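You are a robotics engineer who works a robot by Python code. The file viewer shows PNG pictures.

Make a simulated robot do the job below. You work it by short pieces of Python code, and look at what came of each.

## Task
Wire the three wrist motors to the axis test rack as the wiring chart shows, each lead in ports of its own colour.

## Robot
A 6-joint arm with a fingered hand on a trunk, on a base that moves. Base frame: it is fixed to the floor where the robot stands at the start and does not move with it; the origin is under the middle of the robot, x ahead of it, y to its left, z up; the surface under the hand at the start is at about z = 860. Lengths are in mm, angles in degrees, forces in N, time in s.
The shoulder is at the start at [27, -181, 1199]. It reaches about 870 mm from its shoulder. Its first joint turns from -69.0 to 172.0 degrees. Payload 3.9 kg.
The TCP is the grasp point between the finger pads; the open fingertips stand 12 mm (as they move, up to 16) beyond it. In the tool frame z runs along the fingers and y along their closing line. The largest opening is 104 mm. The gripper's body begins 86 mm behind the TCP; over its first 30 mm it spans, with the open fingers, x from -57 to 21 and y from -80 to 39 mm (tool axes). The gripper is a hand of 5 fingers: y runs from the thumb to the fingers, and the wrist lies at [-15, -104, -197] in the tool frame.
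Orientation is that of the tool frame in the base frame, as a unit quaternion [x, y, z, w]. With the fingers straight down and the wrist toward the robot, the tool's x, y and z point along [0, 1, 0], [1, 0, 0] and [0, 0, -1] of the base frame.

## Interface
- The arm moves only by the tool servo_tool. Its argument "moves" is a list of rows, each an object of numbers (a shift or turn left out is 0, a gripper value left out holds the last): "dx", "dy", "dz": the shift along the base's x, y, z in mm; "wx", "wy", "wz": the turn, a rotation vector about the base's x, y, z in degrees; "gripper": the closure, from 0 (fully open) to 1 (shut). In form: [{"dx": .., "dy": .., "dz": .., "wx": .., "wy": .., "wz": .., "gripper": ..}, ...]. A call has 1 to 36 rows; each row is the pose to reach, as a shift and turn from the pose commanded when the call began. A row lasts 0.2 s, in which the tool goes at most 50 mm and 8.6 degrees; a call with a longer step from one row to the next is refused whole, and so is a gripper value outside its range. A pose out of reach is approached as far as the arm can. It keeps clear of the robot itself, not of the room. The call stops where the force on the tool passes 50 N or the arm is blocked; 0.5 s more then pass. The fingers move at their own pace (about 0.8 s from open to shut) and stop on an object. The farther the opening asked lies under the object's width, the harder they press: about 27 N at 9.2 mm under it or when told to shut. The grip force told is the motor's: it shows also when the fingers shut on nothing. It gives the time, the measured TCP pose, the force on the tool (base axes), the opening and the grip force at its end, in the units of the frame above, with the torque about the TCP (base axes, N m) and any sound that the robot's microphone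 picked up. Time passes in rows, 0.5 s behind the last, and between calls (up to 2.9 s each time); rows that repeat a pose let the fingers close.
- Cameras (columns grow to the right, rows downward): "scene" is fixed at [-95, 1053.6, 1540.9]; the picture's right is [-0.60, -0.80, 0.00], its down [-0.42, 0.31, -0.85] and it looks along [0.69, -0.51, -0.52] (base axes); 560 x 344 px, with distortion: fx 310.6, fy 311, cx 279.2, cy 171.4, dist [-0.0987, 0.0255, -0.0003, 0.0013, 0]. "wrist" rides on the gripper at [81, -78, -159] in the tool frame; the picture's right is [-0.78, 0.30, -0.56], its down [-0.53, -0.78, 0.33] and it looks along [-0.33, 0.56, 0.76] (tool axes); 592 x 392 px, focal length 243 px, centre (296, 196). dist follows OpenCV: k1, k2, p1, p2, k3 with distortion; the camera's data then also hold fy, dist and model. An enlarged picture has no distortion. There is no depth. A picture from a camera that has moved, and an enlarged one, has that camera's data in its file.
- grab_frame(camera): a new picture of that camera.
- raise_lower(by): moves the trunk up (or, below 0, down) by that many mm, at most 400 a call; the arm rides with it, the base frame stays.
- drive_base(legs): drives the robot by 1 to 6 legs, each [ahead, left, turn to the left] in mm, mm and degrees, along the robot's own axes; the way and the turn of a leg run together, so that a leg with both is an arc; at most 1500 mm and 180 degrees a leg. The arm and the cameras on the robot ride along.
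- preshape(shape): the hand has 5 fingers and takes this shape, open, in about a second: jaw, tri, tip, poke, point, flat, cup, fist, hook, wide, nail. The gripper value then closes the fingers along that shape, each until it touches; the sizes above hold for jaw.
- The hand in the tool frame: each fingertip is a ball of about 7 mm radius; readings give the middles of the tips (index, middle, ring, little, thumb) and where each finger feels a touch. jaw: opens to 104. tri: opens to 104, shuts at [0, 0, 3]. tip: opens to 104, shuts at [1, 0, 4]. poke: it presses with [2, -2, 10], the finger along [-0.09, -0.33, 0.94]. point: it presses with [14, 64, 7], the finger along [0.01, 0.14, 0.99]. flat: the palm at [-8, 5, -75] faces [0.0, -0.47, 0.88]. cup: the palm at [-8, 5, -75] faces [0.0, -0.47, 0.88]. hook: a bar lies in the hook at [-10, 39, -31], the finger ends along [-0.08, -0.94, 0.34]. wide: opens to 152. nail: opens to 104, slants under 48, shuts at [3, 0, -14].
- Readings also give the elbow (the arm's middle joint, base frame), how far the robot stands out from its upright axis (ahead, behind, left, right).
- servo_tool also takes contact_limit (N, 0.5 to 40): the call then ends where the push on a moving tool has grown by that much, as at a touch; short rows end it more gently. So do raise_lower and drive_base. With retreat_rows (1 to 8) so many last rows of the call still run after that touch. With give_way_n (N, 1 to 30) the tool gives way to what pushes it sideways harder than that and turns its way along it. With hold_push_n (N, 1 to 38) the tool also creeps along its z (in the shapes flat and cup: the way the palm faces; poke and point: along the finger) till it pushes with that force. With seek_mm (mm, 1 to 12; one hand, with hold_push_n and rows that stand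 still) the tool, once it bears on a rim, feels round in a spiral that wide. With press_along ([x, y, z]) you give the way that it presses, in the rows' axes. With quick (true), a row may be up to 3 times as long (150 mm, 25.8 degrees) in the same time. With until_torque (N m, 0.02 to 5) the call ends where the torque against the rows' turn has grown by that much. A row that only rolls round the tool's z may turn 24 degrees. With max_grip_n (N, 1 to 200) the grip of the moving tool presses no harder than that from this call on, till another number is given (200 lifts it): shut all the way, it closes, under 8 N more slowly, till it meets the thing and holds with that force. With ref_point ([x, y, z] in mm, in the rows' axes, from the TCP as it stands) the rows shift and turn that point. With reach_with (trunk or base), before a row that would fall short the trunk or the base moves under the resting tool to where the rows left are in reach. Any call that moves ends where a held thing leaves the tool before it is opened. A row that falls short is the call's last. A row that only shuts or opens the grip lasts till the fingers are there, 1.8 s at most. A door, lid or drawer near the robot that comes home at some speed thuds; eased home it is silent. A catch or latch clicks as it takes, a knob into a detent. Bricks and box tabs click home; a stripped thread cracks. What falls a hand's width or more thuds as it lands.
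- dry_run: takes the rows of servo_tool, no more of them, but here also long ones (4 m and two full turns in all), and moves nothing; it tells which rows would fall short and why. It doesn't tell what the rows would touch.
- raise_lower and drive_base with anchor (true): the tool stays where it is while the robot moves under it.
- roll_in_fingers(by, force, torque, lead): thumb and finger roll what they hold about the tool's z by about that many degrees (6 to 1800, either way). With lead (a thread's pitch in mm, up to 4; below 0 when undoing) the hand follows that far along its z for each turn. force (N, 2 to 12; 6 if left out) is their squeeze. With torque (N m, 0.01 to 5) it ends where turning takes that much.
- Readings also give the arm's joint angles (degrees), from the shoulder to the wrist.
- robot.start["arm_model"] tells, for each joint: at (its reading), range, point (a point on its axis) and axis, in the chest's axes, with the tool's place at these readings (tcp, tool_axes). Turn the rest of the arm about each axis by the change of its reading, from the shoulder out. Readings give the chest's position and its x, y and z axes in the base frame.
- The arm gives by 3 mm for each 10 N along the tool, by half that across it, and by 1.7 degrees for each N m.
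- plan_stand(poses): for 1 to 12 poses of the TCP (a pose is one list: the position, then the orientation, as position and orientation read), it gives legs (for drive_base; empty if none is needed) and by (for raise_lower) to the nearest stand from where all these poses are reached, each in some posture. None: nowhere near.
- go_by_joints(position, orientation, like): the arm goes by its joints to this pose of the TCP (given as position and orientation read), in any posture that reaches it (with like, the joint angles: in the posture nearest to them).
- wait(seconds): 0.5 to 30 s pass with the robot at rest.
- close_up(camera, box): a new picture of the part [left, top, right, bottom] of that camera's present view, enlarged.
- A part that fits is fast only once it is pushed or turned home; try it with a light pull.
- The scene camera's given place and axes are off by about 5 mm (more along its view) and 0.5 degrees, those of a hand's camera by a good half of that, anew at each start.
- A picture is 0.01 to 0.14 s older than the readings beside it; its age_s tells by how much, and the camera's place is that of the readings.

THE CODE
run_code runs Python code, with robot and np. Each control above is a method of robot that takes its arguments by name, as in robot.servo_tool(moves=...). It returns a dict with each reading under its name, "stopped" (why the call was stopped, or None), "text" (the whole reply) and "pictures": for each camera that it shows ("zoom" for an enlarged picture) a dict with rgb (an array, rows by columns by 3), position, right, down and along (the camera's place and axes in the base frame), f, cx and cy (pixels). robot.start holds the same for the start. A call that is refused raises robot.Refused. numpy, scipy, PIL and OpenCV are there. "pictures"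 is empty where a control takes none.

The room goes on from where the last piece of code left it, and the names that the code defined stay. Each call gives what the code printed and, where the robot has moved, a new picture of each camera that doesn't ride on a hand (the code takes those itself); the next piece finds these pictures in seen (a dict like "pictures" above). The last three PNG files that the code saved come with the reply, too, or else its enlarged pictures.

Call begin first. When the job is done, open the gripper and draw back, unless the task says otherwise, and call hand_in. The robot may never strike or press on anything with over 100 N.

Request:
begin()

```text
The code runs in /workdir/runs/start0.
clock: 0.0
position: [610.4, -17.2, 1304.3]
orientation: [0.707, 0.707, -0.001, -0.001]
force: [-0.5, 0.5, 0.1]
wrist_torque: [-0.01, 0.0, 0.0]
grip_width: 103.5
grasp_force: 0.1
shape: jaw
fingertips: [[5.9, 57.6, 2.6], [-11.3, 59.0, 4.2], [-27.5, 58.5, 0.0], [-42.5, 56.7, -18.9], [0.0, -58.4, 2.1]]
joint angles: [97.6, -23.5, 0.0, 55.5, -13.8, -114.0, 14.3]
elbow: [328.1, -50.3, 1250.4]
trunk travel left (down, up): [-305.0, 152.0]
robot x, y, heading: [-1.6, -2.4, -0.0]
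stands out: [686.0, 284.0, 284.0, 284.0]
chest position: [-9.8, -1.9, 1200.4]
chest axes: [[0.9979, 0.0001, -0.0645], [0.0, 1.0, 0.0008], [0.0645, -0.0008, 0.9979]]
at 0 s; pictures: scene
```

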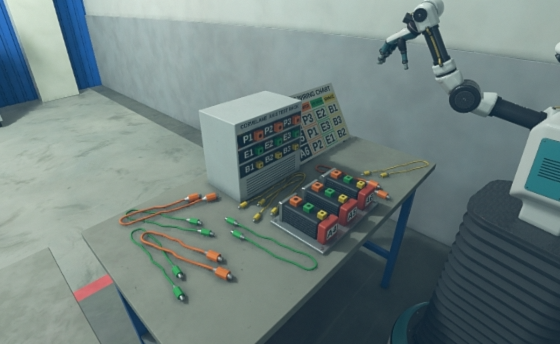

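```python
from PIL import Image
import json
def save(p,name,scale=1):
    im=Image.fromarray(np.asarray(p['rgb']).astype('uint8'))
    if scale!=1: im=im.resize((int(im.width*scale),int(im.height*scale)),Image.LANCZOS)
    im.save(name)
print({k:v for k,v in robot.start.items() if k not in('pictures','text')})
r=robot.grab_frame(camera='wrist'); print(r['text']); p=r['pictures']['wrist']; print({k:v for k,v in p.items() if k!='rgb'}); save(p,'w0.png',2)
r=robot.close_up(camera='scene',box=[220,70,360,180]); p=r['pictures']['zoom']; print(p['rgb'].shape,{k:v for k,v in p.items() if k!='rgb'}); save(p,'z1.png')
r=robot.close_up(camera='scene',box=[240,140,440,270]); p=r['pictures']['zoom']; save(p,'z2.png')
```

```text
{'stopped': None, 'clock': 0.0, 'position': [610.4, -17.2, 1304.3], 'orientation': [0.707, 0.707, -0.001, -0.001], 'force': [-0.5, 0.5, 0.1], 'wrist_torque': [-0.01, 0.0, 0.0], 'grip_width': 103.5, 'grasp_force': 0.1, 'shape': 'jaw', 'fingertips': [[5.9, 57.6, 2.6], [-11.3, 59.0, 4.2], [-27.5, 58.5, 0.0], [-42.5, 56.7, -18.9], [0.0, -58.4, 2.1]], 'joint angles': [97.6, -23.5, 0.0, 55.5, -13.8, -114.0, 14.3], 'elbow': [328.1, -50.3, 1250.4], 'trunk travel left (down, up)': [-305.0, 152.0], 'robot x, y, heading': [-1.6, -2.4, -0.0], 'stands out': [686.0, 284.0, 284.0, 284.0], 'chest position': [-9.8, -1.9, 1200.4], 'chest axes': [[0.9979, 0.0001, -0.0645], [0.0, 1.0, 0.0008], [0.0645, -0.0008, 0.9979]], 'arm_model': {'at': [97.57, -23.49, 0.0, 55.47, -13.77, -114.01, 14.32], 'range': [[-66.0, 170.0], [-23.0, 147.0], [0.0, 0.0], [2.0, 144.0], [-164.0, 164.0], [-115.0, 115.0], [-172.0, 172.0]], 'point': [[37.3, -110.6, 1.0], [37.3, -180.3, 1.1], [127.5, -140.8, 13.3], [334.1, -48.4, 71.2], [398.0, -16.6, 143.4], [493.0, -29.7, 336.0], [528.9, -29.8, 294.3]], 'axis':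 [[-0.0001, -1.0, 0.0008], [0.1339, -0.0008, -0.991], [0.0, 0.0, 0.0], [0.395, -0.9171, 0.0541], [0.4048, 0.2266, 0.8859], [0.1872, -0.9688, 0.1623], [0.6529, -0.0007, -0.7575]], 'slides': [False, False, False, False, False, False, False], 'tcp': [610.1, -14.9, 146.0], 'tool_axes': [[0.0002, 1.0, -0.0007], [0.9978, -0.0001, 0.0656], [0.0656, -0.0008, -0.9978]]}}
taken
{'position': array([ 531.7,   65. , 1462.1]), 'right': array([ 0.2979, -0.7771,  0.5544]), 'down': array([-0.7764, -0.5351, -0.3331]), 'along': array([ 0.5555, -0.3311, -0.7627]), 'f': 243.3, 'cx': 296.0, 'cy': 196.0, 'age_s': 0.036}
(344, 560, 3) {'position': array([ -95. , 1053.6, 1540.9]), 'right': array([-0.5967, -0.8025,  0.    ]), 'down': array([-0.4162,  0.3095, -0.855 ]), 'along': array([ 0.6861, -0.5101, -0.5186]), 'f': 957.0, 'cx': 246.2, 'cy': 317.0, 'age_s': 0.091}
at 0 s; pictures: w0.png, z1.png, z2.png
```

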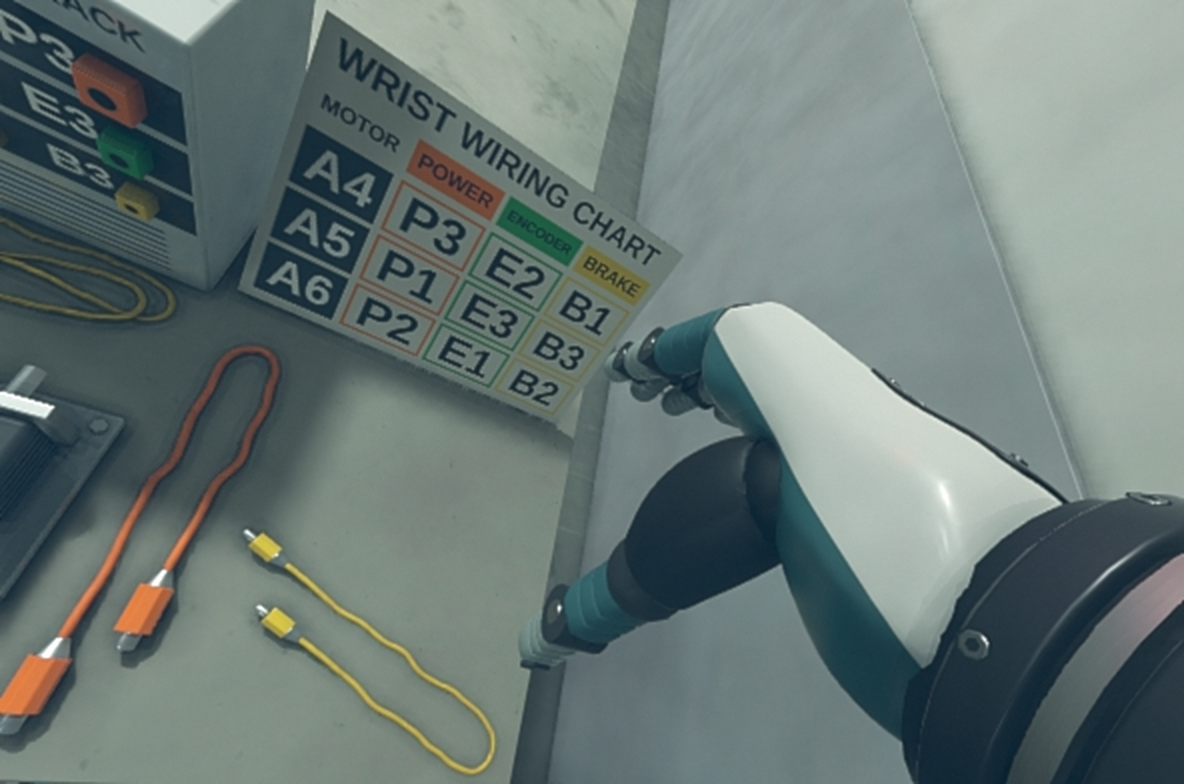

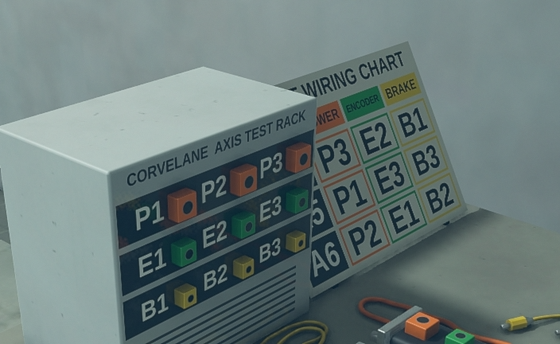

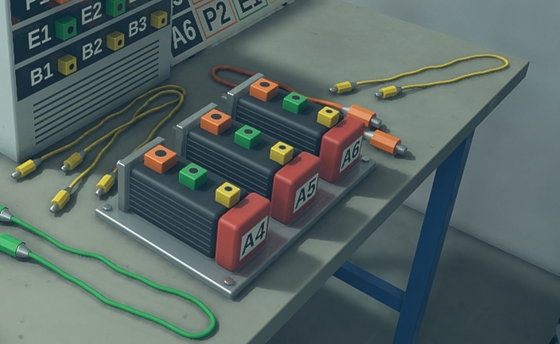

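```python
r=robot.close_up(camera='scene',box=[100,180,270,310]); p=r['pictures']['zoom']; save(p,'z1.png',2)
r=robot.close_up(camera='scene',box=[215,170,310,240]); p=r['pictures']['zoom']; save(p,'z2.png',2)
r=robot.grab_frame(camera='scene'); p=r['pictures']['scene']; save(p,'z3.png',2.5);print({k:v for k,v in p.items() if k!='rgb'})
import time
```

```text
{'position': array([ -95. , 1053.6, 1540.9]), 'right': array([-0.5967, -0.8025,  0.    ]), 'down': array([-0.4162,  0.3095, -0.855 ]), 'along': array([ 0.6861, -0.5101, -0.5186]), 'f': 310.6, 'cx': 279.2, 'cy': 171.4, 'fy': 311.0, 'dist': array([-0.0987,  0.0255, -0.0003,  0.0013,  0.    ]), 'model': 'radial', 'age_s': 0.091}
at 0 s; pictures: z1.png, z2.png, z3.png
```

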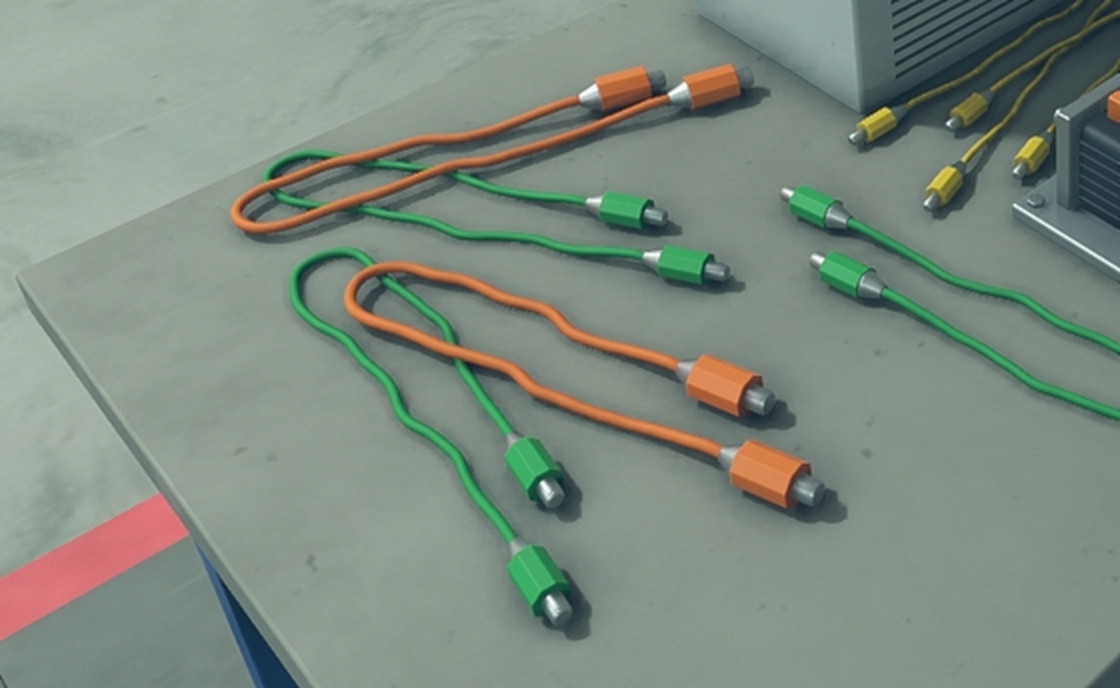

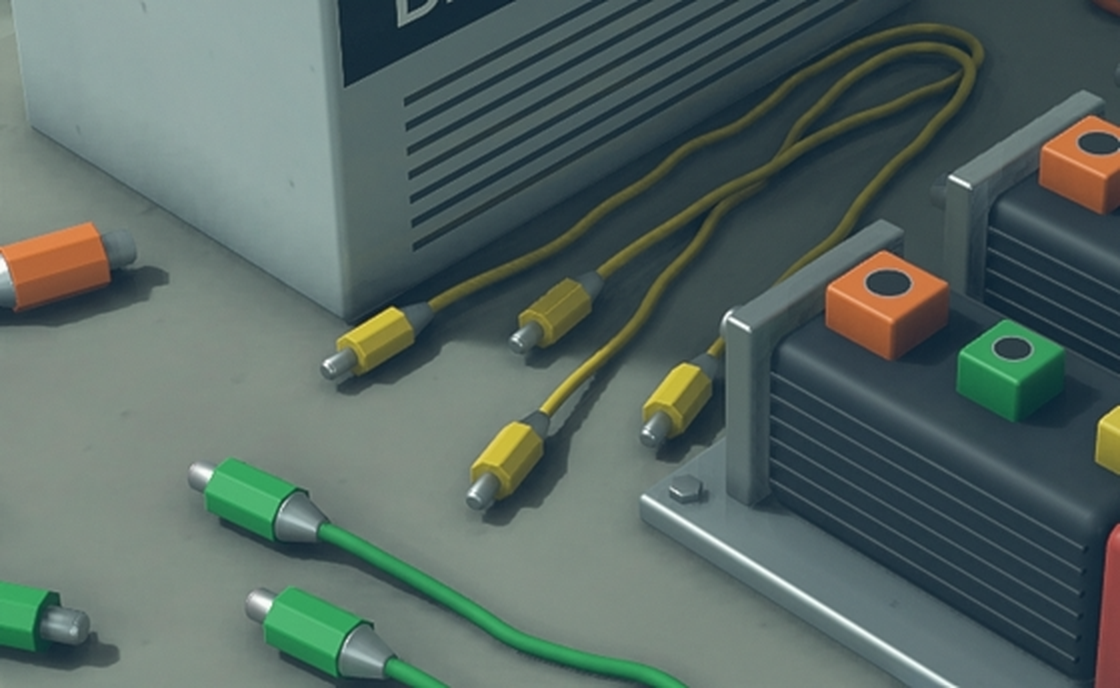

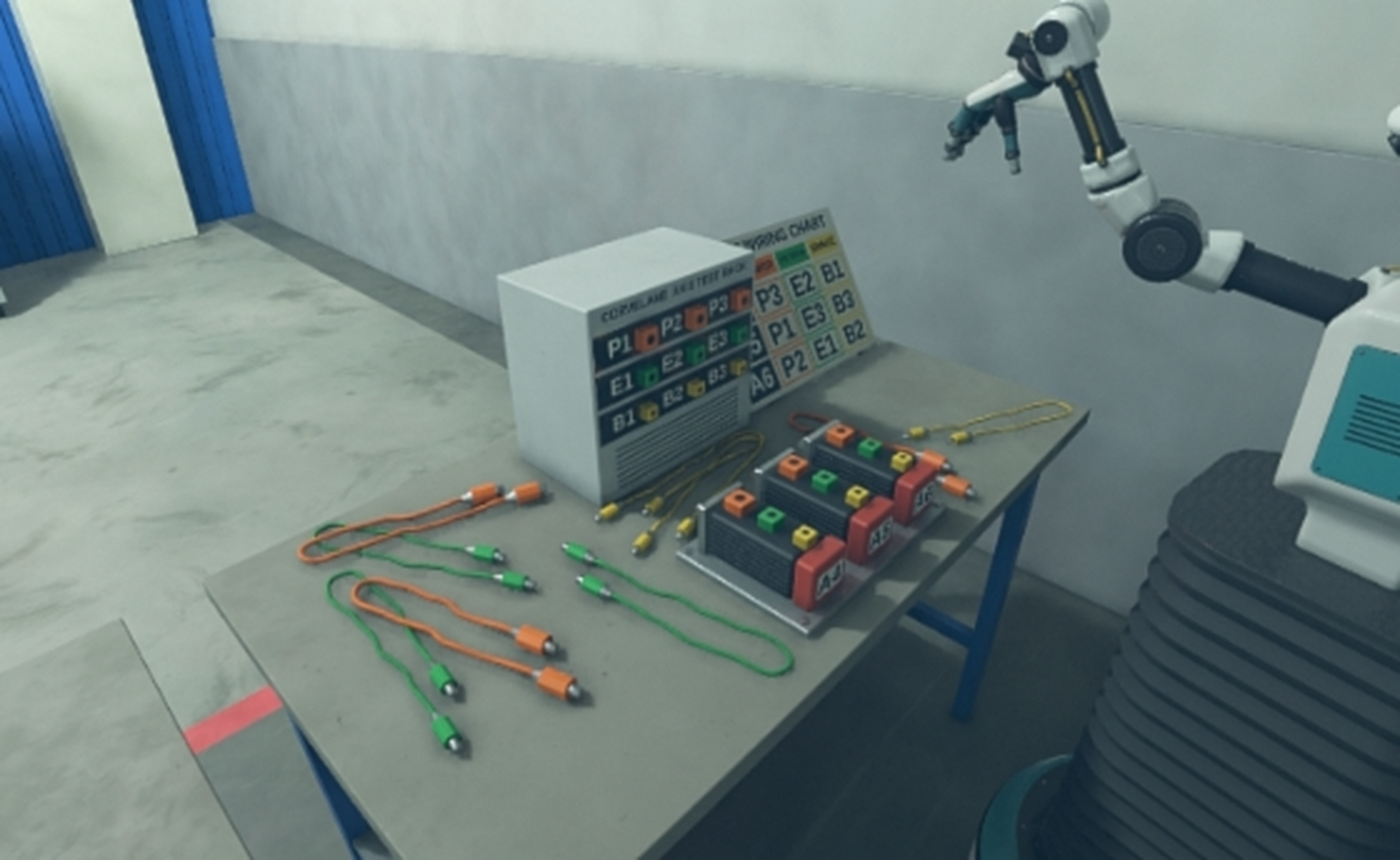

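```python
import cv2
from scipy.spatial.transform import Rotation as Rot
np.set_printoptions(precision=1,suppress=True,linewidth=160)
def camR(p): return np.array([p['right'],p['down'],p['along']],float)
def ray(p,u,v):
    fy=p.get('fy',p['f'])
    if 'dist' in p and p['dist'] is not None:
        K=np.array([[p['f'],0,p['cx']],[0,fy,p['cy']],[0,0,1.]])
        x,y=cv2.undistortPoints(np.array([[[u,v]]],float),K,np.array(p['dist'],float))[0,0]
    else: x,y=(u-p['cx'])/p['f'],(v-p['cy'])/fy
    d=camR(p).T@np.array([x,y,1.]); return np.array(p['position'],float),d/np.linalg.norm(d)
def onz(p,u,v,z):
    o,d=ray(p,u,v); return o+d*(z-o[2])/d[2]
def onplane(p,u,v,P,n):
    o,d=ray(p,u,v); n=np.array(n,float); return o+d*((np.array(P)-o)@n)/(d@n)
def proj(p,X):
    X=np.atleast_2d(np.array(X,float)); c=(X-np.array(p['position']))@camR(p).T
    x=c[:,0]/c[:,2];y=c[:,1]/c[:,2]
    if 'dist' in p and p['dist'] is not None:
        k1,k2,p1,p2,k3=p['dist']; r2=x*x+y*y; s=1+k1*r2+k2*r2**2+k3*r2**3
        x,y=x*s+2*p1*x*y+p2*(r2+2*x*x), y*s+p1*(r2+2*y*y)+2*p2*x*y
    o=np.c_[x*p['f']+p['cx'],y*p.get('fy',p['f'])+p['cy']]
    return o[0] if len(o)==1 else o
def tri(obs):
    A=np.zeros((3,3));b=np.zeros(3);rs=[ray(*o) for o in obs]
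    for o,d in rs:
        M=np.eye(3)-np.outer(d,d);A+=M;b+=M@o
    X=np.linalg.solve(A,b)
    return X,[round(float(np.linalg.norm(np.cross(X-o,d))),1) for o,d in rs]
S0=p
for n,(u,v) in dict(tab_far_left=(205,582),tab_near_right=(1090,408),tab_far_right=(885,340),tabedge=(640,858),rack_fl=(602,504),rack_bl=(522,458),rack_fr=(750,425),plate_nl=(808,634),plate_fl=(677,555),plate_nr=(945,510)).items():
    print(n,onz(S0,u/2.5,v/2.5,860))
for n,(u,v) in dict(o1a=(485,493),o1b=(527,492),g1a=(486,553),g1b=(515,580),o2a=(535,640),o2b=(558,683),g2a=(443,678),g2b=(447,730),g3a=(577,551),g3b=(592,585),y1=(608,512),y2=(653,504),y3=(642,542),y4=(686,527),o3a=(932,460),o3b=(957,486),y5=(917,432),y6=(961,437)).items():
    print(n,onz(S0,u/2.5,v/2.5,870))
```

```text
tab_far_left [ 881.1 1138.9  860. ]
tab_near_right [ 439.6 -228.1  860. ]
tab_far_right [ 858.7 -144.   860. ]
tabedge [240.2 869.8 860. ]
rack_fl [719.1 623.2 860. ]
rack_bl [900.9 664.2 860. ]
rack_fr [762.2 305.9 860. ]
plate_nl [351.8 559.1 860. ]
plate_fl [561.4 600.6 860. ]
plate_nr [408.4 232.  860. ]
o1a [833.1 755.8 870. ]
o1b [798.4 704.1 870. ]
g1a [705.  810.1 870. ]
g1b [633.9 801.6 870. ]
o2a [526.3 827.5 870. ]
o2b [454.3 836.  870. ]
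g2a [534.7 936.9 870. ]
g2b [466.2 959.6 870. ]
g3a [637.1 709.7 870. ]
g3b [568.1 726.7 870. ]
y1 [685.7 632.3 870. ]
y2 [663.4 570.4 870. ]
y3 [601.5 629.8 870. ]
y4 [592.4 563.2 870. ]
o3a [496.3 155.3 870. ]
o3b [427.8 181.4 870. ]
y5 [566.  107.9 870. ]
y6 [511.5  61.1 870. ]
at 0 s; pictures: none, as the robot has not moved
```

```python
def show(r,keys=('stopped','clock','position','orientation','force','wrist_torque','grip_width','grasp_force','fingertips','joint angles')):
    print({k:r.get(k) for k in keys})
ims=[]
for sh in ['tri','tip','nail','jaw']:
    r=robot.preshape(shape=sh); print(sh,r['grip_width'],r['fingertips'])
    row=[]
    for g in [0.6,0.8,1.0]:
        r=robot.servo_tool(moves=[{'gripper':g}]*3); print('  ',g,r['grip_width'],r['fingertips'])
        if g==0.8:
            a=robot.close_up(camera='scene',box=[360,0,460,80])['pictures']['zoom']['rgb']
            b=robot.grab_frame(camera='wrist')['pictures']['wrist']['rgb']
            ims.append(np.hstack([cv2.resize(a,(490,392)),b]))
    r=robot.servo_tool(moves=[{'gripper':0}]*3)
print(r['text']); print(r.keys())
Image.fromarray(np.vstack(ims)).save('a.png')
```

```text
tri 102.1 [[9.1, 57.8, 3.3], [-9.2, 59.1, 4.0], [-25.1, -8.2, -51.4], [-37.2, -9.1, -55.1], [0.0, -58.4, 2.1]]
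   0.6 41.3 [[8.9, 28.2, 3.8], [-8.8, 28.4, 4.1], [-25.0, -6.6, -55.1], [-35.3, -7.9, -61.8], [-0.4, -28.9, 2.6]]
   0.8 20.0 [[9.7, 17.0, 5.0], [-8.6, 17.1, 3.3], [-25.0, -6.6, -55.1], [-36.6, -8.0, -60.6], [-0.4, -17.7, 2.8]]
   1.0 0.0 [[9.7, 3.0, 3.6], [-10.3, -2.2, 0.9], [-25.3, -7.2, -61.2], [-36.3, -8.2, -65.9], [0.6, 2.1, 0.3]]
tip 93.4 [[1.2, 54.0, 4.0], [-9.5, -5.0, -45.3], [-24.6, -6.8, -55.9], [-36.3, -8.2, -61.7], [0.0, -59.1, 1.2]]
   0.6 40.8 [[0.3, 28.1, 4.2], [-9.3, -3.7, -46.5], [-24.6, -6.8, -55.9], [-36.3, -8.2, -61.7], [-0.5, -27.3, 3.3]]
   0.8 18.7 [[-1.1, 17.5, 4.6], [-9.0, -3.1, -46.4], [-24.6, -6.8, -55.9], [-35.7, -8.1, -60.9], [-0.8, -18.9, 2.9]]
   1.0 0.0 [[2.1, 2.5, 3.5], [-8.4, -2.7, -53.6], [-25.4, -7.1, -60.3], [-35.7, -8.0, -66.1], [-3.4, -3.6, 2.0]]
nail 98.9 [[-1.2, 57.9, 2.1], [-8.2, -3.3, -47.1], [-25.2, -6.6, -55.8], [-36.5, -8.2, -62.4], [0.1, -60.8, 1.8]]
   0.6 40.6 [[1.3, 27.7, -13.7], [-8.9, -4.2, -47.0], [-25.2, -6.6, -55.8], [-36.3, -7.8, -62.5], [0.6, -29.4, -14.7]]
   0.8 22.1 [[2.9, 18.3, -13.9], [-8.9, -4.2, -47.0], [-25.0, -6.7, -56.1], [-36.3, -7.8, -62.5], [2.7, -19.6, -14.9]]
   1.0 0.1 [[4.9, 3.1, -14.3], [-8.2, -4.1, -50.3], [-25.1, -7.3, -58.4], [-36.0, -8.1, -64.9], [2.4, -5.6, -16.4]]
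jaw 93.9 [[6.3, 58.7, 3.3], [-11.0, 55.0, 5.0], [-28.2, 50.0, 3.3], [-44.3, 47.0, -14.0], [-0.5, -59.2, 0.7]]
   0.6 39.8 [[5.9, 27.1, 3.1], [-11.3, 28.3, 4.0], [-27.2, 27.9, -0.4], [-42.9, 30.9, -11.3], [0.4, -28.0, 2.9]]
   0.8 19.2 [[6.6, 16.9, 4.1], [-10.9, 18.0, 3.1], [-27.2, 18.5, -0.2], [-41.9, 19.6, -12.1], [-1.0, -17.5, 2.9]]
   1.0 0.0 [[6.0, 5.0, 4.0], [-9.6, 2.0, 2.9], [-27.3, 3.1, 0.8], [-42.7, 4.9, -11.7], [-1.4, -0.1, 0.7]]
clock: 47.3
position: [609.6, -15.8, 1305.8]
orientation: [0.707, 0.707, -0.001, -0.001]
force: [0.1, 0.4, 0.3]
mean force: [0.08, 0.03, -0.06]
wrist_torque: [-0.02, 0.0, 0.01]
grip_width: 96.3
grasp_force: 0.0
shape: jaw
fingertips: [[5.8, 58.2, 3.4], [-11.4, 59.6, 4.3], [-28.1, 59.6, 1.4], [-43.4, 53.9, -17.5], [-0.1, -59.0, 2.1]]
joint angles: [97.9, -23.5, 0.0, 55.3, -13.6, -114.2, 14.5]
elbow: [330.8, -49.7, 1249.7]
joints allow a turn about the tool's z of: [0.0, -70.0]
trunk travel left (down, up): [-305.0, 152.0]
robot x, y, heading: [-1.6, -2.4, -0.0]
stands out: [686.0, 284.0, 284.0, 284.0]
chest position: [-9.9, -1.9, 1200.4]
chest axes: [[0.9979, 0.0001, -0.0645], [0.0, 1.0, 0.0008], [0.0645, -0.0008, 0.9979]]
dict_keys(['stopped', 'text', 'clock', 'position', 'orientation', 'force', 'mean force', 'wrist_torque', 'grip_width', 'grasp_force', 'shape', 'fingertips', 'joint angles', 'elbow', "joints allow a turn about the tool's z of", 'trunk travel left (down, up)', 'robot x, y, heading', 'stands out', 'chest position', 'chest axes', 'pictures'])
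at 47 s; pictures: scene, a.png
```

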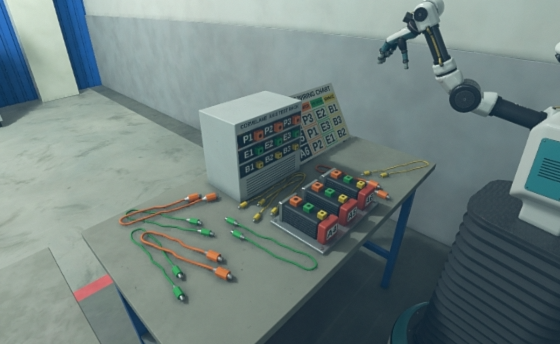

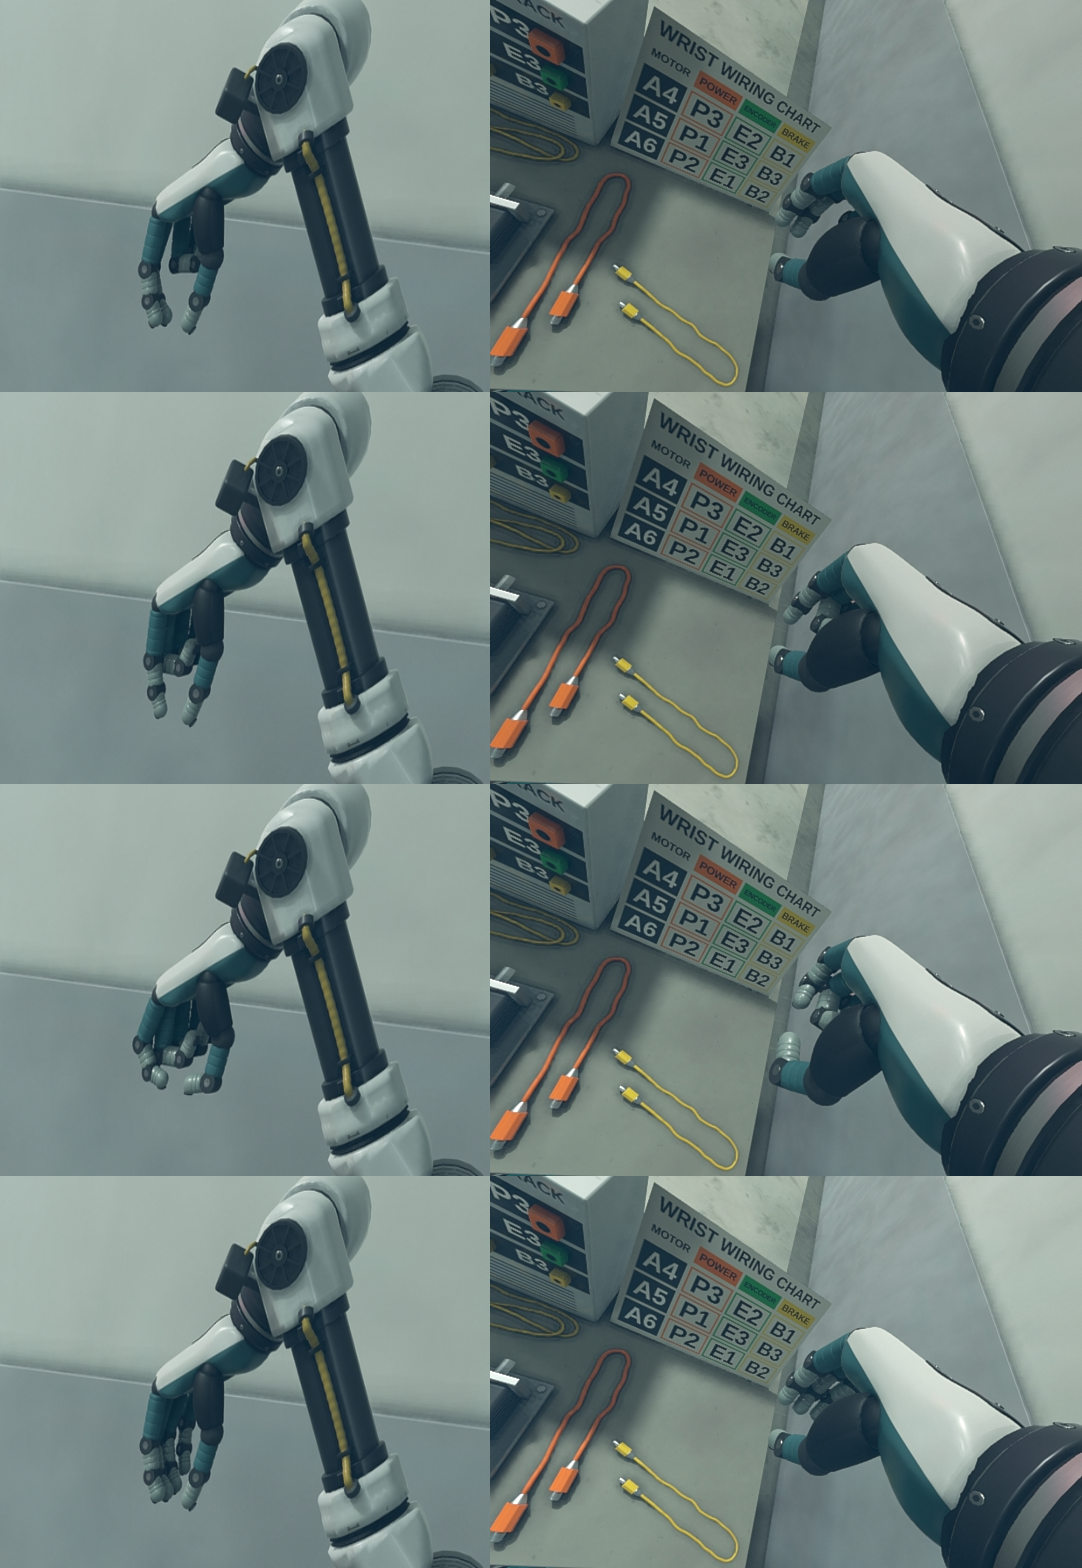

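```python
from scipy.optimize import least_squares
AM=robot.start['arm_model']
AT=np.array(AM['at']);RNG=np.array(AM['range']);PT=np.array(AM['point']);AX=np.array(AM['axis'])
T0=np.array(AM['tcp']);R0=np.array(AM['tool_axes']).T
R0=Rot.from_matrix(R0).as_matrix()
IDX=[0,1,3,4,5,6]
def rotm(a,deg):
    a=a/np.linalg.norm(a);t=np.radians(deg);K=np.array([[0,-a[2],a[1]],[a[2],0,-a[0]],[-a[1],a[0],0]])
    return np.eye(3)+np.sin(t)*K+(1-np.cos(t))*K@K
def fk(q,pts=False):
    R=np.eye(3);t=np.zeros(3);P=[];A=[]
    for i in IDX:
        P.append(R@PT[i]+t);A.append(R@AX[i])
        Ri=rotm(AX[i],q[i]-AT[i]);t=t+R@(PT[i]-Ri@PT[i]);R=R@Ri
    if pts: return R@T0+t,R@R0,np.array(P),np.array(A)
    return R@T0+t,R@R0
def chest(r): return np.array(r['chest position']),np.array(r['chest axes']).T
c,C=chest(r);pp,RR=fk(r['joint angles']);print(c+C@pp,r['position'])
def ik1(P,R,q0,it=60):
    q=np.array(q0,float)
    for k in range(it):
        p,Rr,Ps,As=fk(q,True)
        e=np.r_[P-p,200*Rot.from_matrix(R@Rr.T).as_rotvec()]
        if np.linalg.norm(e)<0.05: break
        J=np.vstack([np.cross(As,p-Ps).T,200*As.T])
        dq=np.degrees(np.linalg.solve(J.T@J+25*np.eye(6),J.T@e))
        m=np.abs(dq).max()
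        if m>25:dq*=25/m
        q[IDX]+=dq; q=np.clip(q,RNG[:,0],RNG[:,1])
    return q,np.linalg.norm(e)
def margin(q): return float(np.min(np.minimum(q-RNG[:,0],RNG[:,1]-q)[IDX]))
rs=np.random.RandomState(0)
SEEDS=[np.array([a,b,0,c_,d,e,f],float) for a,b,c_ in[(50,10,60),(20,60,80)] for d in(-120,-40,40,120) for e in(-60,60) for f in (-90,90)]
def ikall(P,R,seeds=SEEDS):
    out=[]
    for s in seeds:
        q,e=ik1(P,R,s)
        if e<0.5 and not any(np.abs(q-o).max()<2 for o in out): out.append(q)
    return out
q=np.array([0,0,0,0,0,0,0.]);p_,R_,Ps,As=fk(q,True);print(p_,R_.round(2),Ps,As.round(2),sep='\n')
np.set_printoptions(precision=2)
print(As)
t=time.time();print(ikall(T0,R0),time.time()-t)
```

```text
[ 607.2  -16.2 1308.8] [609.6, -15.8, 1305.8]
[   3.9 -227.7 -853.4]
[[ 0.   0.8 -0.6]
 [ 1.  -0.  -0. ]
 [-0.  -0.6 -0.8]]
[[  37.3 -110.6    1. ]
 [  37.3 -180.3    1. ]
 [  67.9 -180.6 -329.8]
 [  38.2 -180.6 -426.9]
 [  38.7 -242.5 -633. ]
 [  38.8 -242.6 -688. ]]
[[-0. -1.  0.]
 [-1.  0. -0.]
 [-0. -1.  0.]
 [ 0. -0. -1.]
 [ 0. -1.  0.]
 [ 0. -0. -1.]]
[[-0. -1.  0.]
 [-1.  0. -0.]
 [-0. -1.  0.]
 [ 0. -0. -1.]
 [ 0. -1.  0.]
 [ 0. -0. -1.]]
[] 1.3070766925811768
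at 47 s; pictures: none, as the robot has not moved
```

```python
LAST={}
def upd(r):
    LAST.update({k:v for k,v in r.items() if k not in('pictures',)}); return r
def pose(r=None):
    r=r or LAST; return np.array(r['position'],float),Rot.from_quat(r['orientation']).as_matrix()
def brief(r=None):
    r=r or LAST
    print('stop:',r.get('stopped'),'| pos',r['position'],'F',r['force'],'T',r['wrist_torque'],'w',r['grip_width'],'gf',r['grasp_force'],'q',r['joint angles'])
r=upd(robot.preshape(shape='tri'))
r=upd(robot.drive_base(legs=[[0,0,9.5],[0,560,0]])); print(r['text'])
W=[]
def wgrab():
    p=robot.grab_frame(camera='wrist')['pictures']['wrist']; p=dict(p); p['tcp']=pose(); W.append(p); return p
p=wgrab(); save(p,'a.png',2)
```

```text
clock: 55.1
position: [516.1, 632.2, 1306.7]
orientation: [0.651, 0.759, 0.0, -0.002]
force: [0.0, -1.1, -1.1]
wrist_torque: [-0.02, 0.02, -0.01]
grip_width: 96.3
grasp_force: 0.0
shape: tri
fingertips: [[9.0, 58.7, 2.9], [-9.0, 58.9, 4.1], [-25.6, -6.6, -54.9], [-36.5, -8.4, -62.1], [-0.1, -59.0, 2.1]]
joint angles: [97.8, -23.6, 0.0, 55.4, -13.7, -114.2, 14.5]
elbow: [243.5, 554.8, 1248.9]
trunk travel left (down, up): [-305.0, 152.0]
robot x, y, heading: [-90.5, 557.9, 8.9]
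stands out: [685.0, 292.0, 284.0, 284.0]
chest position: [-98.8, 552.8, 1200.9]
chest axes: [[0.9864, 0.1513, -0.0644], [-0.1516, 0.9884, 0.0004], [0.0638, 0.0094, 0.9979]]
at 55 s; pictures: scene, a.png
```

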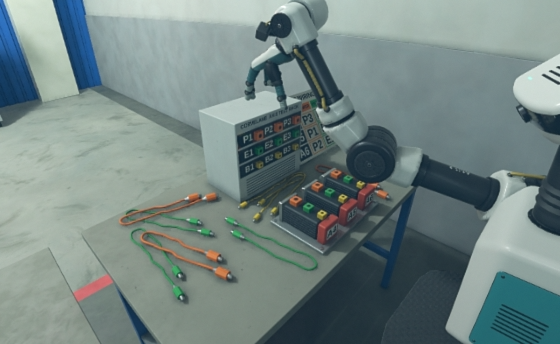

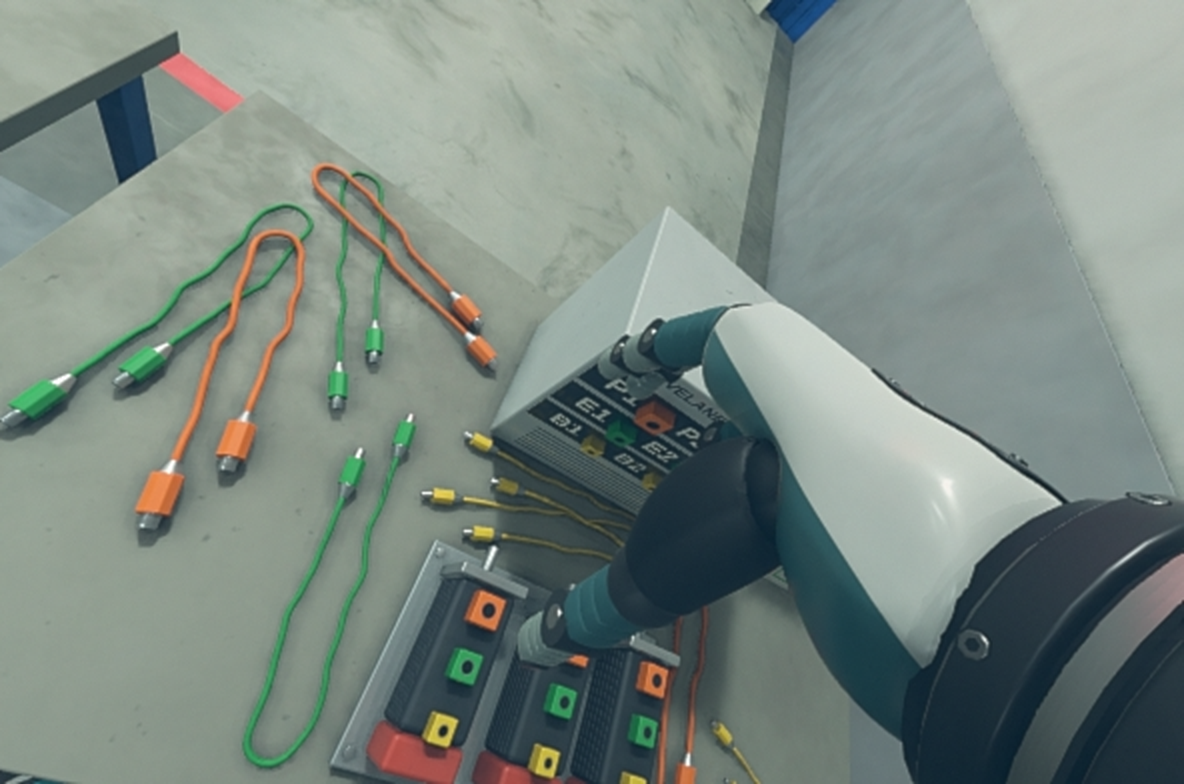

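```python
np.set_printoptions(precision=1)
PSI=np.radians(8.7)
U=np.array([np.cos(PSI),np.sin(PSI),0]);V=np.array([-np.sin(PSI),np.cos(PSI),0]);Z=np.array([0,0,1.])
def nrm(v): v=np.array(v,float); return v/np.linalg.norm(v)
def rv(axis,deg): return Rot.from_rotvec(nrm(axis)*np.radians(deg)).as_matrix()
def Rzy(z,y):
    z=nrm(z);y=nrm(y-z*(y@z));return np.c_[np.cross(y,z),y,z]
def rows_to(P,R=None,step=40,astep=7.5,g=None,frm=None,ease=True):
    p0,R0_=frm or pose()
    if R is None:R=R0_
    d=np.array(P)-p0;w=np.degrees(Rot.from_matrix(R@R0_.T).as_rotvec())
    n=int(max(1,np.ceil(np.linalg.norm(d)/step),np.ceil(np.linalg.norm(w)/astep)))
    out=[]
    for k in range(1,n+1):
        s=k/n;row=dict(zip(('dx','dy','dz','wx','wy','wz'),[float(x) for x in np.r_[d*s,w*s]]))
        if g is not None: row['gripper']=g
        out.append(row)
    return out
def ikw(P,R,st=None,q0=None):
    c,C=chest(st or LAST)
    if q0 is not None: return ik1(C.T@(np.array(P)-c),C.T@R,q0)
    return ikall(C.T@(np.array(P)-c),C.T@R)
def elbow(q,st=None):
    c,C=chest(st or LAST);p,R,Ps,As=fk(q,True);return c+Ps@C.T
Rdown=Rzy(-Z,U)
CAMP=np.array([81,-78,-159.]);
pw=W[0];P_,R_=pw['tcp'];print(R_.T@(pw['position']-P_));CAMR=camR(pw)@R_;print(np.round(CAMR*1000))
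for P in ([520,600,1200],[520,450,1200],[520,300,1200],[450,750,1150]):
  for yaw in (-60,-30,0,30,60,90,120):
    R=rv(Z,yaw)@Rdown
    print(P,yaw,[(q.round(0).tolist(),round(margin(q)),round(elbow(q)[2,2])) for q in ikw(P,R)])
```

```text
[  80.   -78.7 -157.2]
[[-775.  295. -559.]
 [-535. -776.  333.]
 [-336.  557.  760.]]
[520, 600, 1200] -60 []
[520, 600, 1200] -30 []
[520, 600, 1200] 0 []
[520, 600, 1200] 30 [([79.0, -1.0, 0.0, 72.0, -162.0, 113.0, 163.0], 2, 1147)]
[520, 600, 1200] 60 [([85.0, 2.0, 0.0, 54.0, -145.0, 111.0, 138.0], 4, 1178)]
[520, 600, 1200] 90 [([98.0, 2.0, 0.0, 22.0, -140.0, 112.0, 105.0], 3, 1254)]
[520, 600, 1200] 120 []
[520, 450, 1200] -60 []
[520, 450, 1200] -30 []
[520, 450, 1200] 0 []
[520, 450, 1200] 30 []
[520, 450, 1200] 60 []
[520, 450, 1200] 90 []
[520, 450, 1200] 120 []
[520, 300, 1200] -60 []
[520, 300, 1200] -30 []
[520, 300, 1200] 0 [([-18.0, 144.0, 0.0, 80.0, -28.0, 40.0, 171.0], 1, 1439)]
[520, 300, 1200] 30 [([78.0, 36.0, 0.0, 65.0, -133.0, 114.0, 147.0], 1, 1157)]
[520, 300, 1200] 60 []
[520, 300, 1200] 90 []
[520, 300, 1200] 120 []
[450, 750, 1150] -60 []
[450, 750, 1150] -30 []
[450, 750, 1150] 0 []
[450, 750, 1150] 30 []
[450, 750, 1150] 60 [([74.0, -18.0, 0.0, 67.0, -160.0, 109.0, 147.0], 4, 1122)]
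[450, 750, 1150] 90 [([83.0, -15.0, 0.0, 44.0, -145.0, 110.0, 121.0], 5, 1171)]
[450, 750, 1150] 120 []
at 55 s; pictures: none, as the robot has not moved
```

```python
TR=[]
def logtr(r):
    x,y,h=r['robot x, y, heading'];c,C=chest(r);Rh=rv(Z,h)
    TR.append((r['trunk travel left (down, up)'],Rh.T@(c-[x,y,0]),np.degrees(Rot.from_matrix(Rh.T@C).as_rotvec())));print(TR[-1],r['stands out'])
logtr(LAST)
for by in (75,70):
    r=upd(robot.raise_lower(by=by));logtr(r);brief()
p=wgrab(); save(p,'a.png',2)
```

```text
([-305.0, 152.0], array([  -9. ,   -3.8, 1200.9]), array([ 0. ,  3.7, -0.2])) [685.0, 292.0, 284.0, 284.0]
([-380.0, 77.0], array([ -20.9,   -4.4, 1275.7]), array([ 0. ,  1.1, -0.2])) [686.0, 292.0, 284.0, 284.0]
stop: None | pos [516.4, 631.5, 1379.4] F [0.3, -0.2, -0.6] T [0.01, 0.02, 0.0] w 96.3 gf 0.0 q [96.1, -22.9, 0.0, 51.6, -12.7, -111.3, 15.1]
([-450.0, 7.0], array([ -25.6,   -4.8, 1344.8]), array([ 0. ,  0.1, -0.2])) [686.0, 292.0, 284.0, 284.0]
stop: None | pos [517.0, 631.0, 1448.1] F [-0.1, 0.1, 0.0] T [-0.02, 0.02, -0.03] w 96.3 gf 0.1 q [95.9, -22.6, 0.0, 49.9, -12.2, -110.3, 15.4]
at 61 s; pictures: scene, a.png
```

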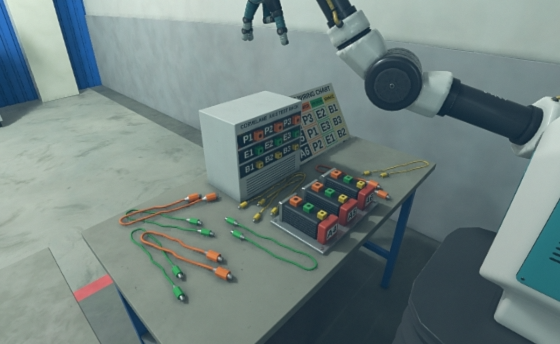

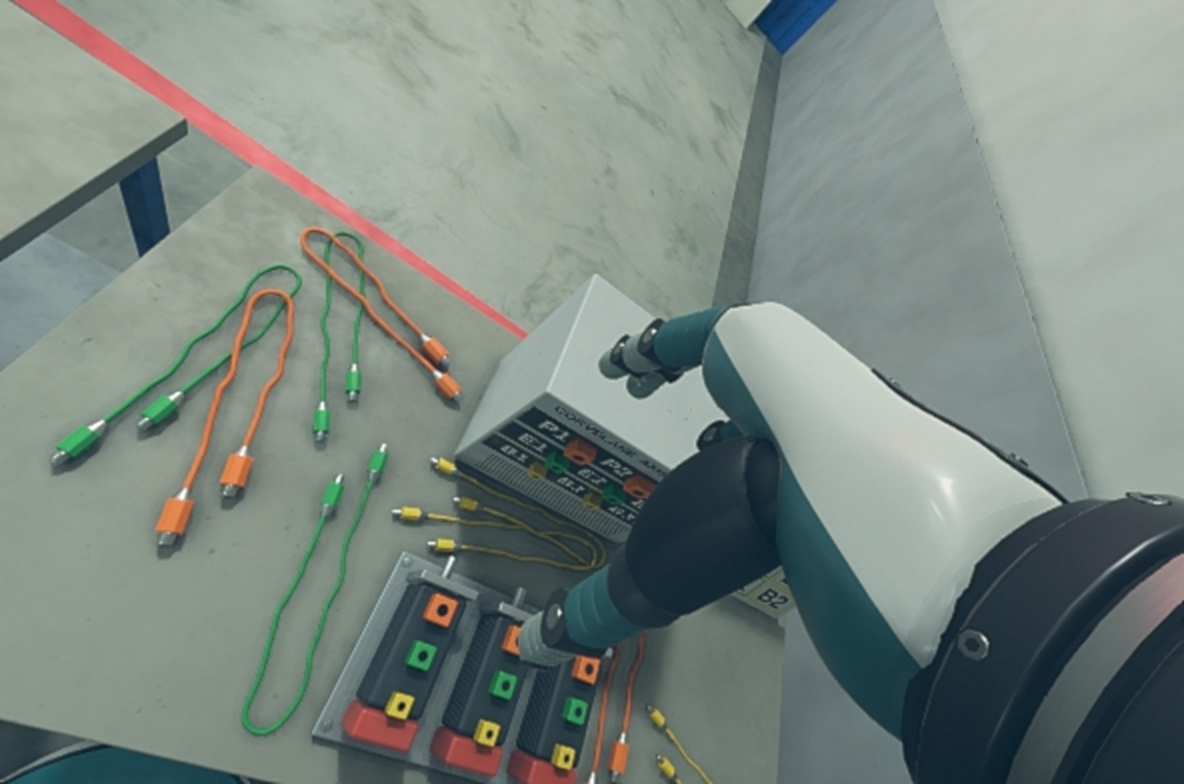

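```python
for P in ([520,500,1200],[520,350,1200],[520,200,1200],[560,300,1120]):
  for yaw in (-30,0,30,60):
   for tilt in (0,25):
    R=rv(Z,yaw)@rv(V,-tilt)@Rdown
    print(P,yaw,tilt,[(q.round(0).tolist(),round(margin(q)),round(elbow(q)[2,2])) for q in ikw(P,R)])
```

```text
[520, 500, 1200] -30 0 [([53.0, -20.0, 0.0, 83.0, -37.0, -103.0, 23.0], 3, 1183), ([52.0, -3.0, 0.0, 95.0, 158.0, 113.0, -163.0], 2, 1168)]
[520, 500, 1200] -30 25 [([36.0, -14.0, 0.0, 113.0, 141.0, 88.0, -170.0], 2, 1102)]
[520, 500, 1200] 0 0 [([52.0, -13.0, 0.0, 91.0, -13.0, -106.0, -0.0], 9, 1173)]
[520, 500, 1200] 0 25 [([36.0, -18.0, 0.0, 109.0, -17.0, -83.0, -6.0], 5, 1110)]
[520, 500, 1200] 30 0 [([54.0, -5.0, 0.0, 91.0, 14.0, -111.0, -18.0], 4, 1178), ([55.0, 13.0, 0.0, 81.0, -150.0, 103.0, 157.0], 12, 1185)]
[520, 500, 1200] 30 25 [([39.0, 21.0, 0.0, 95.0, -132.0, 76.0, 160.0], 12, 1126), ([38.0, 2.0, 0.0, 110.0, 29.0, -90.0, -14.0], 25, 1105)]
[520, 500, 1200] 60 0 [([61.0, 14.0, 0.0, 64.0, -137.0, 106.0, 129.0], 9, 1217)]
[520, 500, 1200] 60 25 [([47.0, 15.0, 0.0, 93.0, 65.0, -94.0, -33.0], 21, 1149), ([49.0, 21.0, 0.0, 70.0, -109.0, 87.0, 126.0], 28, 1165)]
[520, 350, 1200] -30 0 [([51.0, 3.0, 0.0, 93.0, -16.0, -110.0, 18.0], 5, 1159)]
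[520, 350, 1200] -30 25 [([36.0, -4.0, 0.0, 108.0, -30.0, -85.0, 16.0], 19, 1094)]
[520, 350, 1200] 0 0 [([49.0, 12.0, 0.0, 98.0, 12.0, -110.0, 2.0], 5, 1157)]
[520, 350, 1200] 0 25 [([32.0, 43.0, 0.0, 106.0, -142.0, 72.0, -169.0], 3, 1154), ([31.0, 17.0, 0.0, 117.0, 15.0, -85.0, 8.0], 27, 1091)]
[520, 350, 1200] 30 0 [([52.0, 20.0, 0.0, 93.0, 39.0, -110.0, -17.0], 5, 1177), ([53.0, 33.0, 0.0, 75.0, -131.0, 100.0, 150.0], 15, 1203)]
[520, 350, 1200] 30 25 [([32.0, 37.0, 0.0, 109.0, 60.0, -75.0, -10.0], 35, 1139), ([35.0, 44.0, 0.0, 86.0, -106.0, 67.0, 149.0], 23, 1168), ([-35.0, 139.0, 0.0, 110.0, 101.0, 22.0, 18.0], 8, 1533)]
[520, 350, 1200] 60 0 [([61.0, 30.0, 0.0, 57.0, -126.0, 108.0, 118.0], 7, 1235), ([-49.0, 147.0, 0.0, 72.0, 20.0, 53.0, 81.0], 0, 1504)]
[520, 350, 1200] 60 25 [([47.0, 37.0, 0.0, 84.0, 86.0, -92.0, -42.0], 23, 1187), ([50.0, 37.0, 0.0, 57.0, -95.0, 92.0, 114.0], 23, 1198), ([-51.0, 138.0, 0.0, 80.0, 46.0, 57.0, 55.0], 9, 1478)]
[520, 200, 1200] -30 0 [([48.0, 28.0, 0.0, 92.0, 10.0, -106.0, 21.0], 9, 1171), ([48.0, 46.0, 0.0, 84.0, -153.0, 99.0, -163.0], 9, 1214), ([-35.0, 138.0, 0.0, 79.0, -62.0, 32.0, -141.0], 9, 1532), ([-32.0, 140.0, 0.0, 102.0, 81.0, -30.0, 83.0], 7, 1544)]
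[520, 200, 1200] -30 25 [([28.0, 31.0, 0.0, 110.0, 1.0, -83.0, 30.0], 32, 1110), ([29.0, 56.0, 0.0, 104.0, -155.0, 77.0, -144.0], 9, 1199), ([-31.0, 122.0, 0.0, 114.0, 19.0, -48.0, 121.0], 25, 1481)]
[520, 200, 1200] 0 0 [([47.0, 37.0, 0.0, 92.0, 38.0, -101.0, 1.0], 14, 1187), ([48.0, 49.0, 0.0, 74.0, -132.0, 91.0, 168.0], 4, 1225), ([-33.0, 142.0, 0.0, 92.0, 137.0, -18.0, 5.0], 5, 1548), ([-35.0, 129.0, 0.0, 77.0, -31.0, 28.0, 158.0], 14, 1499)]
[520, 200, 1200] 0 25 [([17.0, 59.0, 0.0, 110.0, 46.0, -58.0, 20.0], 34, 1190), ([-23.0, 104.0, 0.0, 105.0, 20.0, -15.0, 85.0], 39, 1409)]
[520, 200, 1200] 30 0 [([53.0, 40.0, 0.0, 80.0, 56.0, -104.0, -28.0], 11, 1218), ([56.0, 47.0, 0.0, 57.0, -121.0, 96.0, 133.0], 19, 1244)]
[520, 200, 1200] 30 25 [([-37.0, 129.0, 0.0, 71.0, -148.0, -41.0, -96.0], 16, 1494), ([29.0, 61.0, 0.0, 91.0, 90.0, -64.0, -27.0], 51, 1220), ([34.0, 57.0, 0.0, 65.0, -84.0, 68.0, 127.0], 45, 1213), ([-35.0, 113.0, 0.0, 84.0, 26.0, 32.0, 72.0], 31, 1435)]
[520, 200, 1200] 60 0 [([72.0, 42.0, 0.0, 31.0, -129.0, 108.0, 95.0], 7, 1298)]
[520, 200, 1200] 60 25 [([61.0, 46.0, 0.0, 53.0, 89.0, -103.0, -64.0], 12, 1260), ([68.0, 46.0, 0.0, 21.0, -102.0, 103.0, 88.0], 12, 1285), ([-66.0, 130.0, 0.0, 46.0, 41.0, 83.0, 62.0], 0, 1406)]
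[560, 300, 1120] -30 0 [([45.0, 10.0, 0.0, 83.0, -8.0, -95.0, 22.0], 20, 1137)]
[560, 300, 1120] -30 25 [([29.0, 7.0, 0.0, 97.0, -21.0, -71.0, 26.0], 30, 1073)]
[560, 300, 1120] 0 0 [([44.0, 19.0, 0.0, 86.0, 18.0, -94.0, -1.0], 21, 1142), ([45.0, 34.0, 0.0, 75.0, -146.0, 86.0, 172.0], 0, 1173)]
[560, 300, 1120] 0 25 [([25.0, 25.0, 0.0, 104.0, 22.0, -66.0, 6.0], 40, 1086)]
[560, 300, 1120] 30 0 [([49.0, 24.0, 0.0, 78.0, 41.0, -96.0, -28.0], 19, 1171), ([51.0, 34.0, 0.0, 59.0, -131.0, 87.0, 136.0], 28, 1197), ([-56.0, 144.0, 0.0, 75.0, 29.0, 29.0, 92.0], 3, 1469)]
[560, 300, 1120] 30 25 [([31.0, 38.0, 0.0, 92.0, 66.0, -66.0, -26.0], 49, 1137), ([34.0, 41.0, 0.0, 67.0, -100.0, 62.0, 129.0], 43, 1155), ([-54.0, 139.0, 0.0, 93.0, 90.0, 34.0, 27.0], 8, 1468)]
[560, 300, 1120] 60 0 [([62.0, 24.0, 0.0, 56.0, 50.0, -105.0, -61.0], 10, 1229), ([65.0, 31.0, 0.0, 33.0, -130.0, 96.0, 99.0], 19, 1253)]
[560, 300, 1120] 60 25 [([54.0, 34.0, 0.0, 57.0, 82.0, -93.0, -64.0], 22, 1208), ([58.0, 35.0, 0.0, 26.0, -100.0, 91.0, 89.0], 24, 1230)]
at 61 s; pictures: none, as the robot has not moved
```

```python
def goto(P,R=None,step=40,astep=7.5,g=None,fine=True,verbose=False,**kw):
    rows=rows_to(P,R,step,astep,g)
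    if R is None: R=pose()[1]
    while len(rows)>34:
        r=upd(robot.servo_tool(moves=rows[:34],**kw))
        if r['stopped']: brief(); return r
        rows=rows_to(P,R,step,astep,g)
    r=upd(robot.servo_tool(moves=rows+[rows[-1]],**kw))
    p,Rr=pose();e=np.linalg.norm(p-P);ea=np.degrees(Rot.from_matrix(R@Rr.T).magnitude())
    if r['stopped'] or e>5 or ea>2 or verbose: print('goto err %.1f mm %.1f deg'%(e,ea));brief()
    return r
Ra=rv(V,-15)@Rdown
print(robot.dry_run(moves=rows_to([520,430,1220],Ra))['text'])
goto([520,430,1220],Ra,verbose=True); p=wgrab(); save(p,'a.png',2)
goto([540,270,1190],Ra,verbose=True); p=wgrab(); save(p,'b.png',2)
goto([560,130,1150],Ra,verbose=True); p=wgrab(); save(p,'c.png',2)
```

```text
every row is in reach
fingertips at the last pose, as now bent (base frame): [[574.0, 447.0, 1235.0], [578.0, 430.0, 1234.0], [502.0, 402.0, 1274.0], [501.0, 391.0, 1281.0], [463.0, 422.0, 1206.0]]
goto err 2.6 mm 0.5 deg
stop: None | pos [518.6, 430.0, 1222.2] F [0.3, 0.0, -0.7] T [-0.02, 0.0, 0.0] w 96.3 gf 0.0 q [44.8, -3.3, 0.0, 108.3, -3.5, -101.0, -1.5]
goto err 3.3 mm 0.3 deg
stop: None | pos [539.5, 268.9, 1193.1] F [0.3, -0.4, -0.3] T [0.01, -0.02, 0.02] w 96.3 gf 0.0 q [36.7, 31.5, 0.0, 105.1, 30.2, -87.6, 8.2]
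goto err 3.2 mm 0.2 deg
stop: None | pos [561.9, 130.4, 1147.4] F [0.3, 0.0, 0.4] T [0.0, 0.02, 0.01] w 96.3 gf 0.1 q [33.7, 48.1, 0.0, 86.1, 49.0, -68.8, -3.1]
at 70 s; pictures: scene, a.png, b.png, c.png
```

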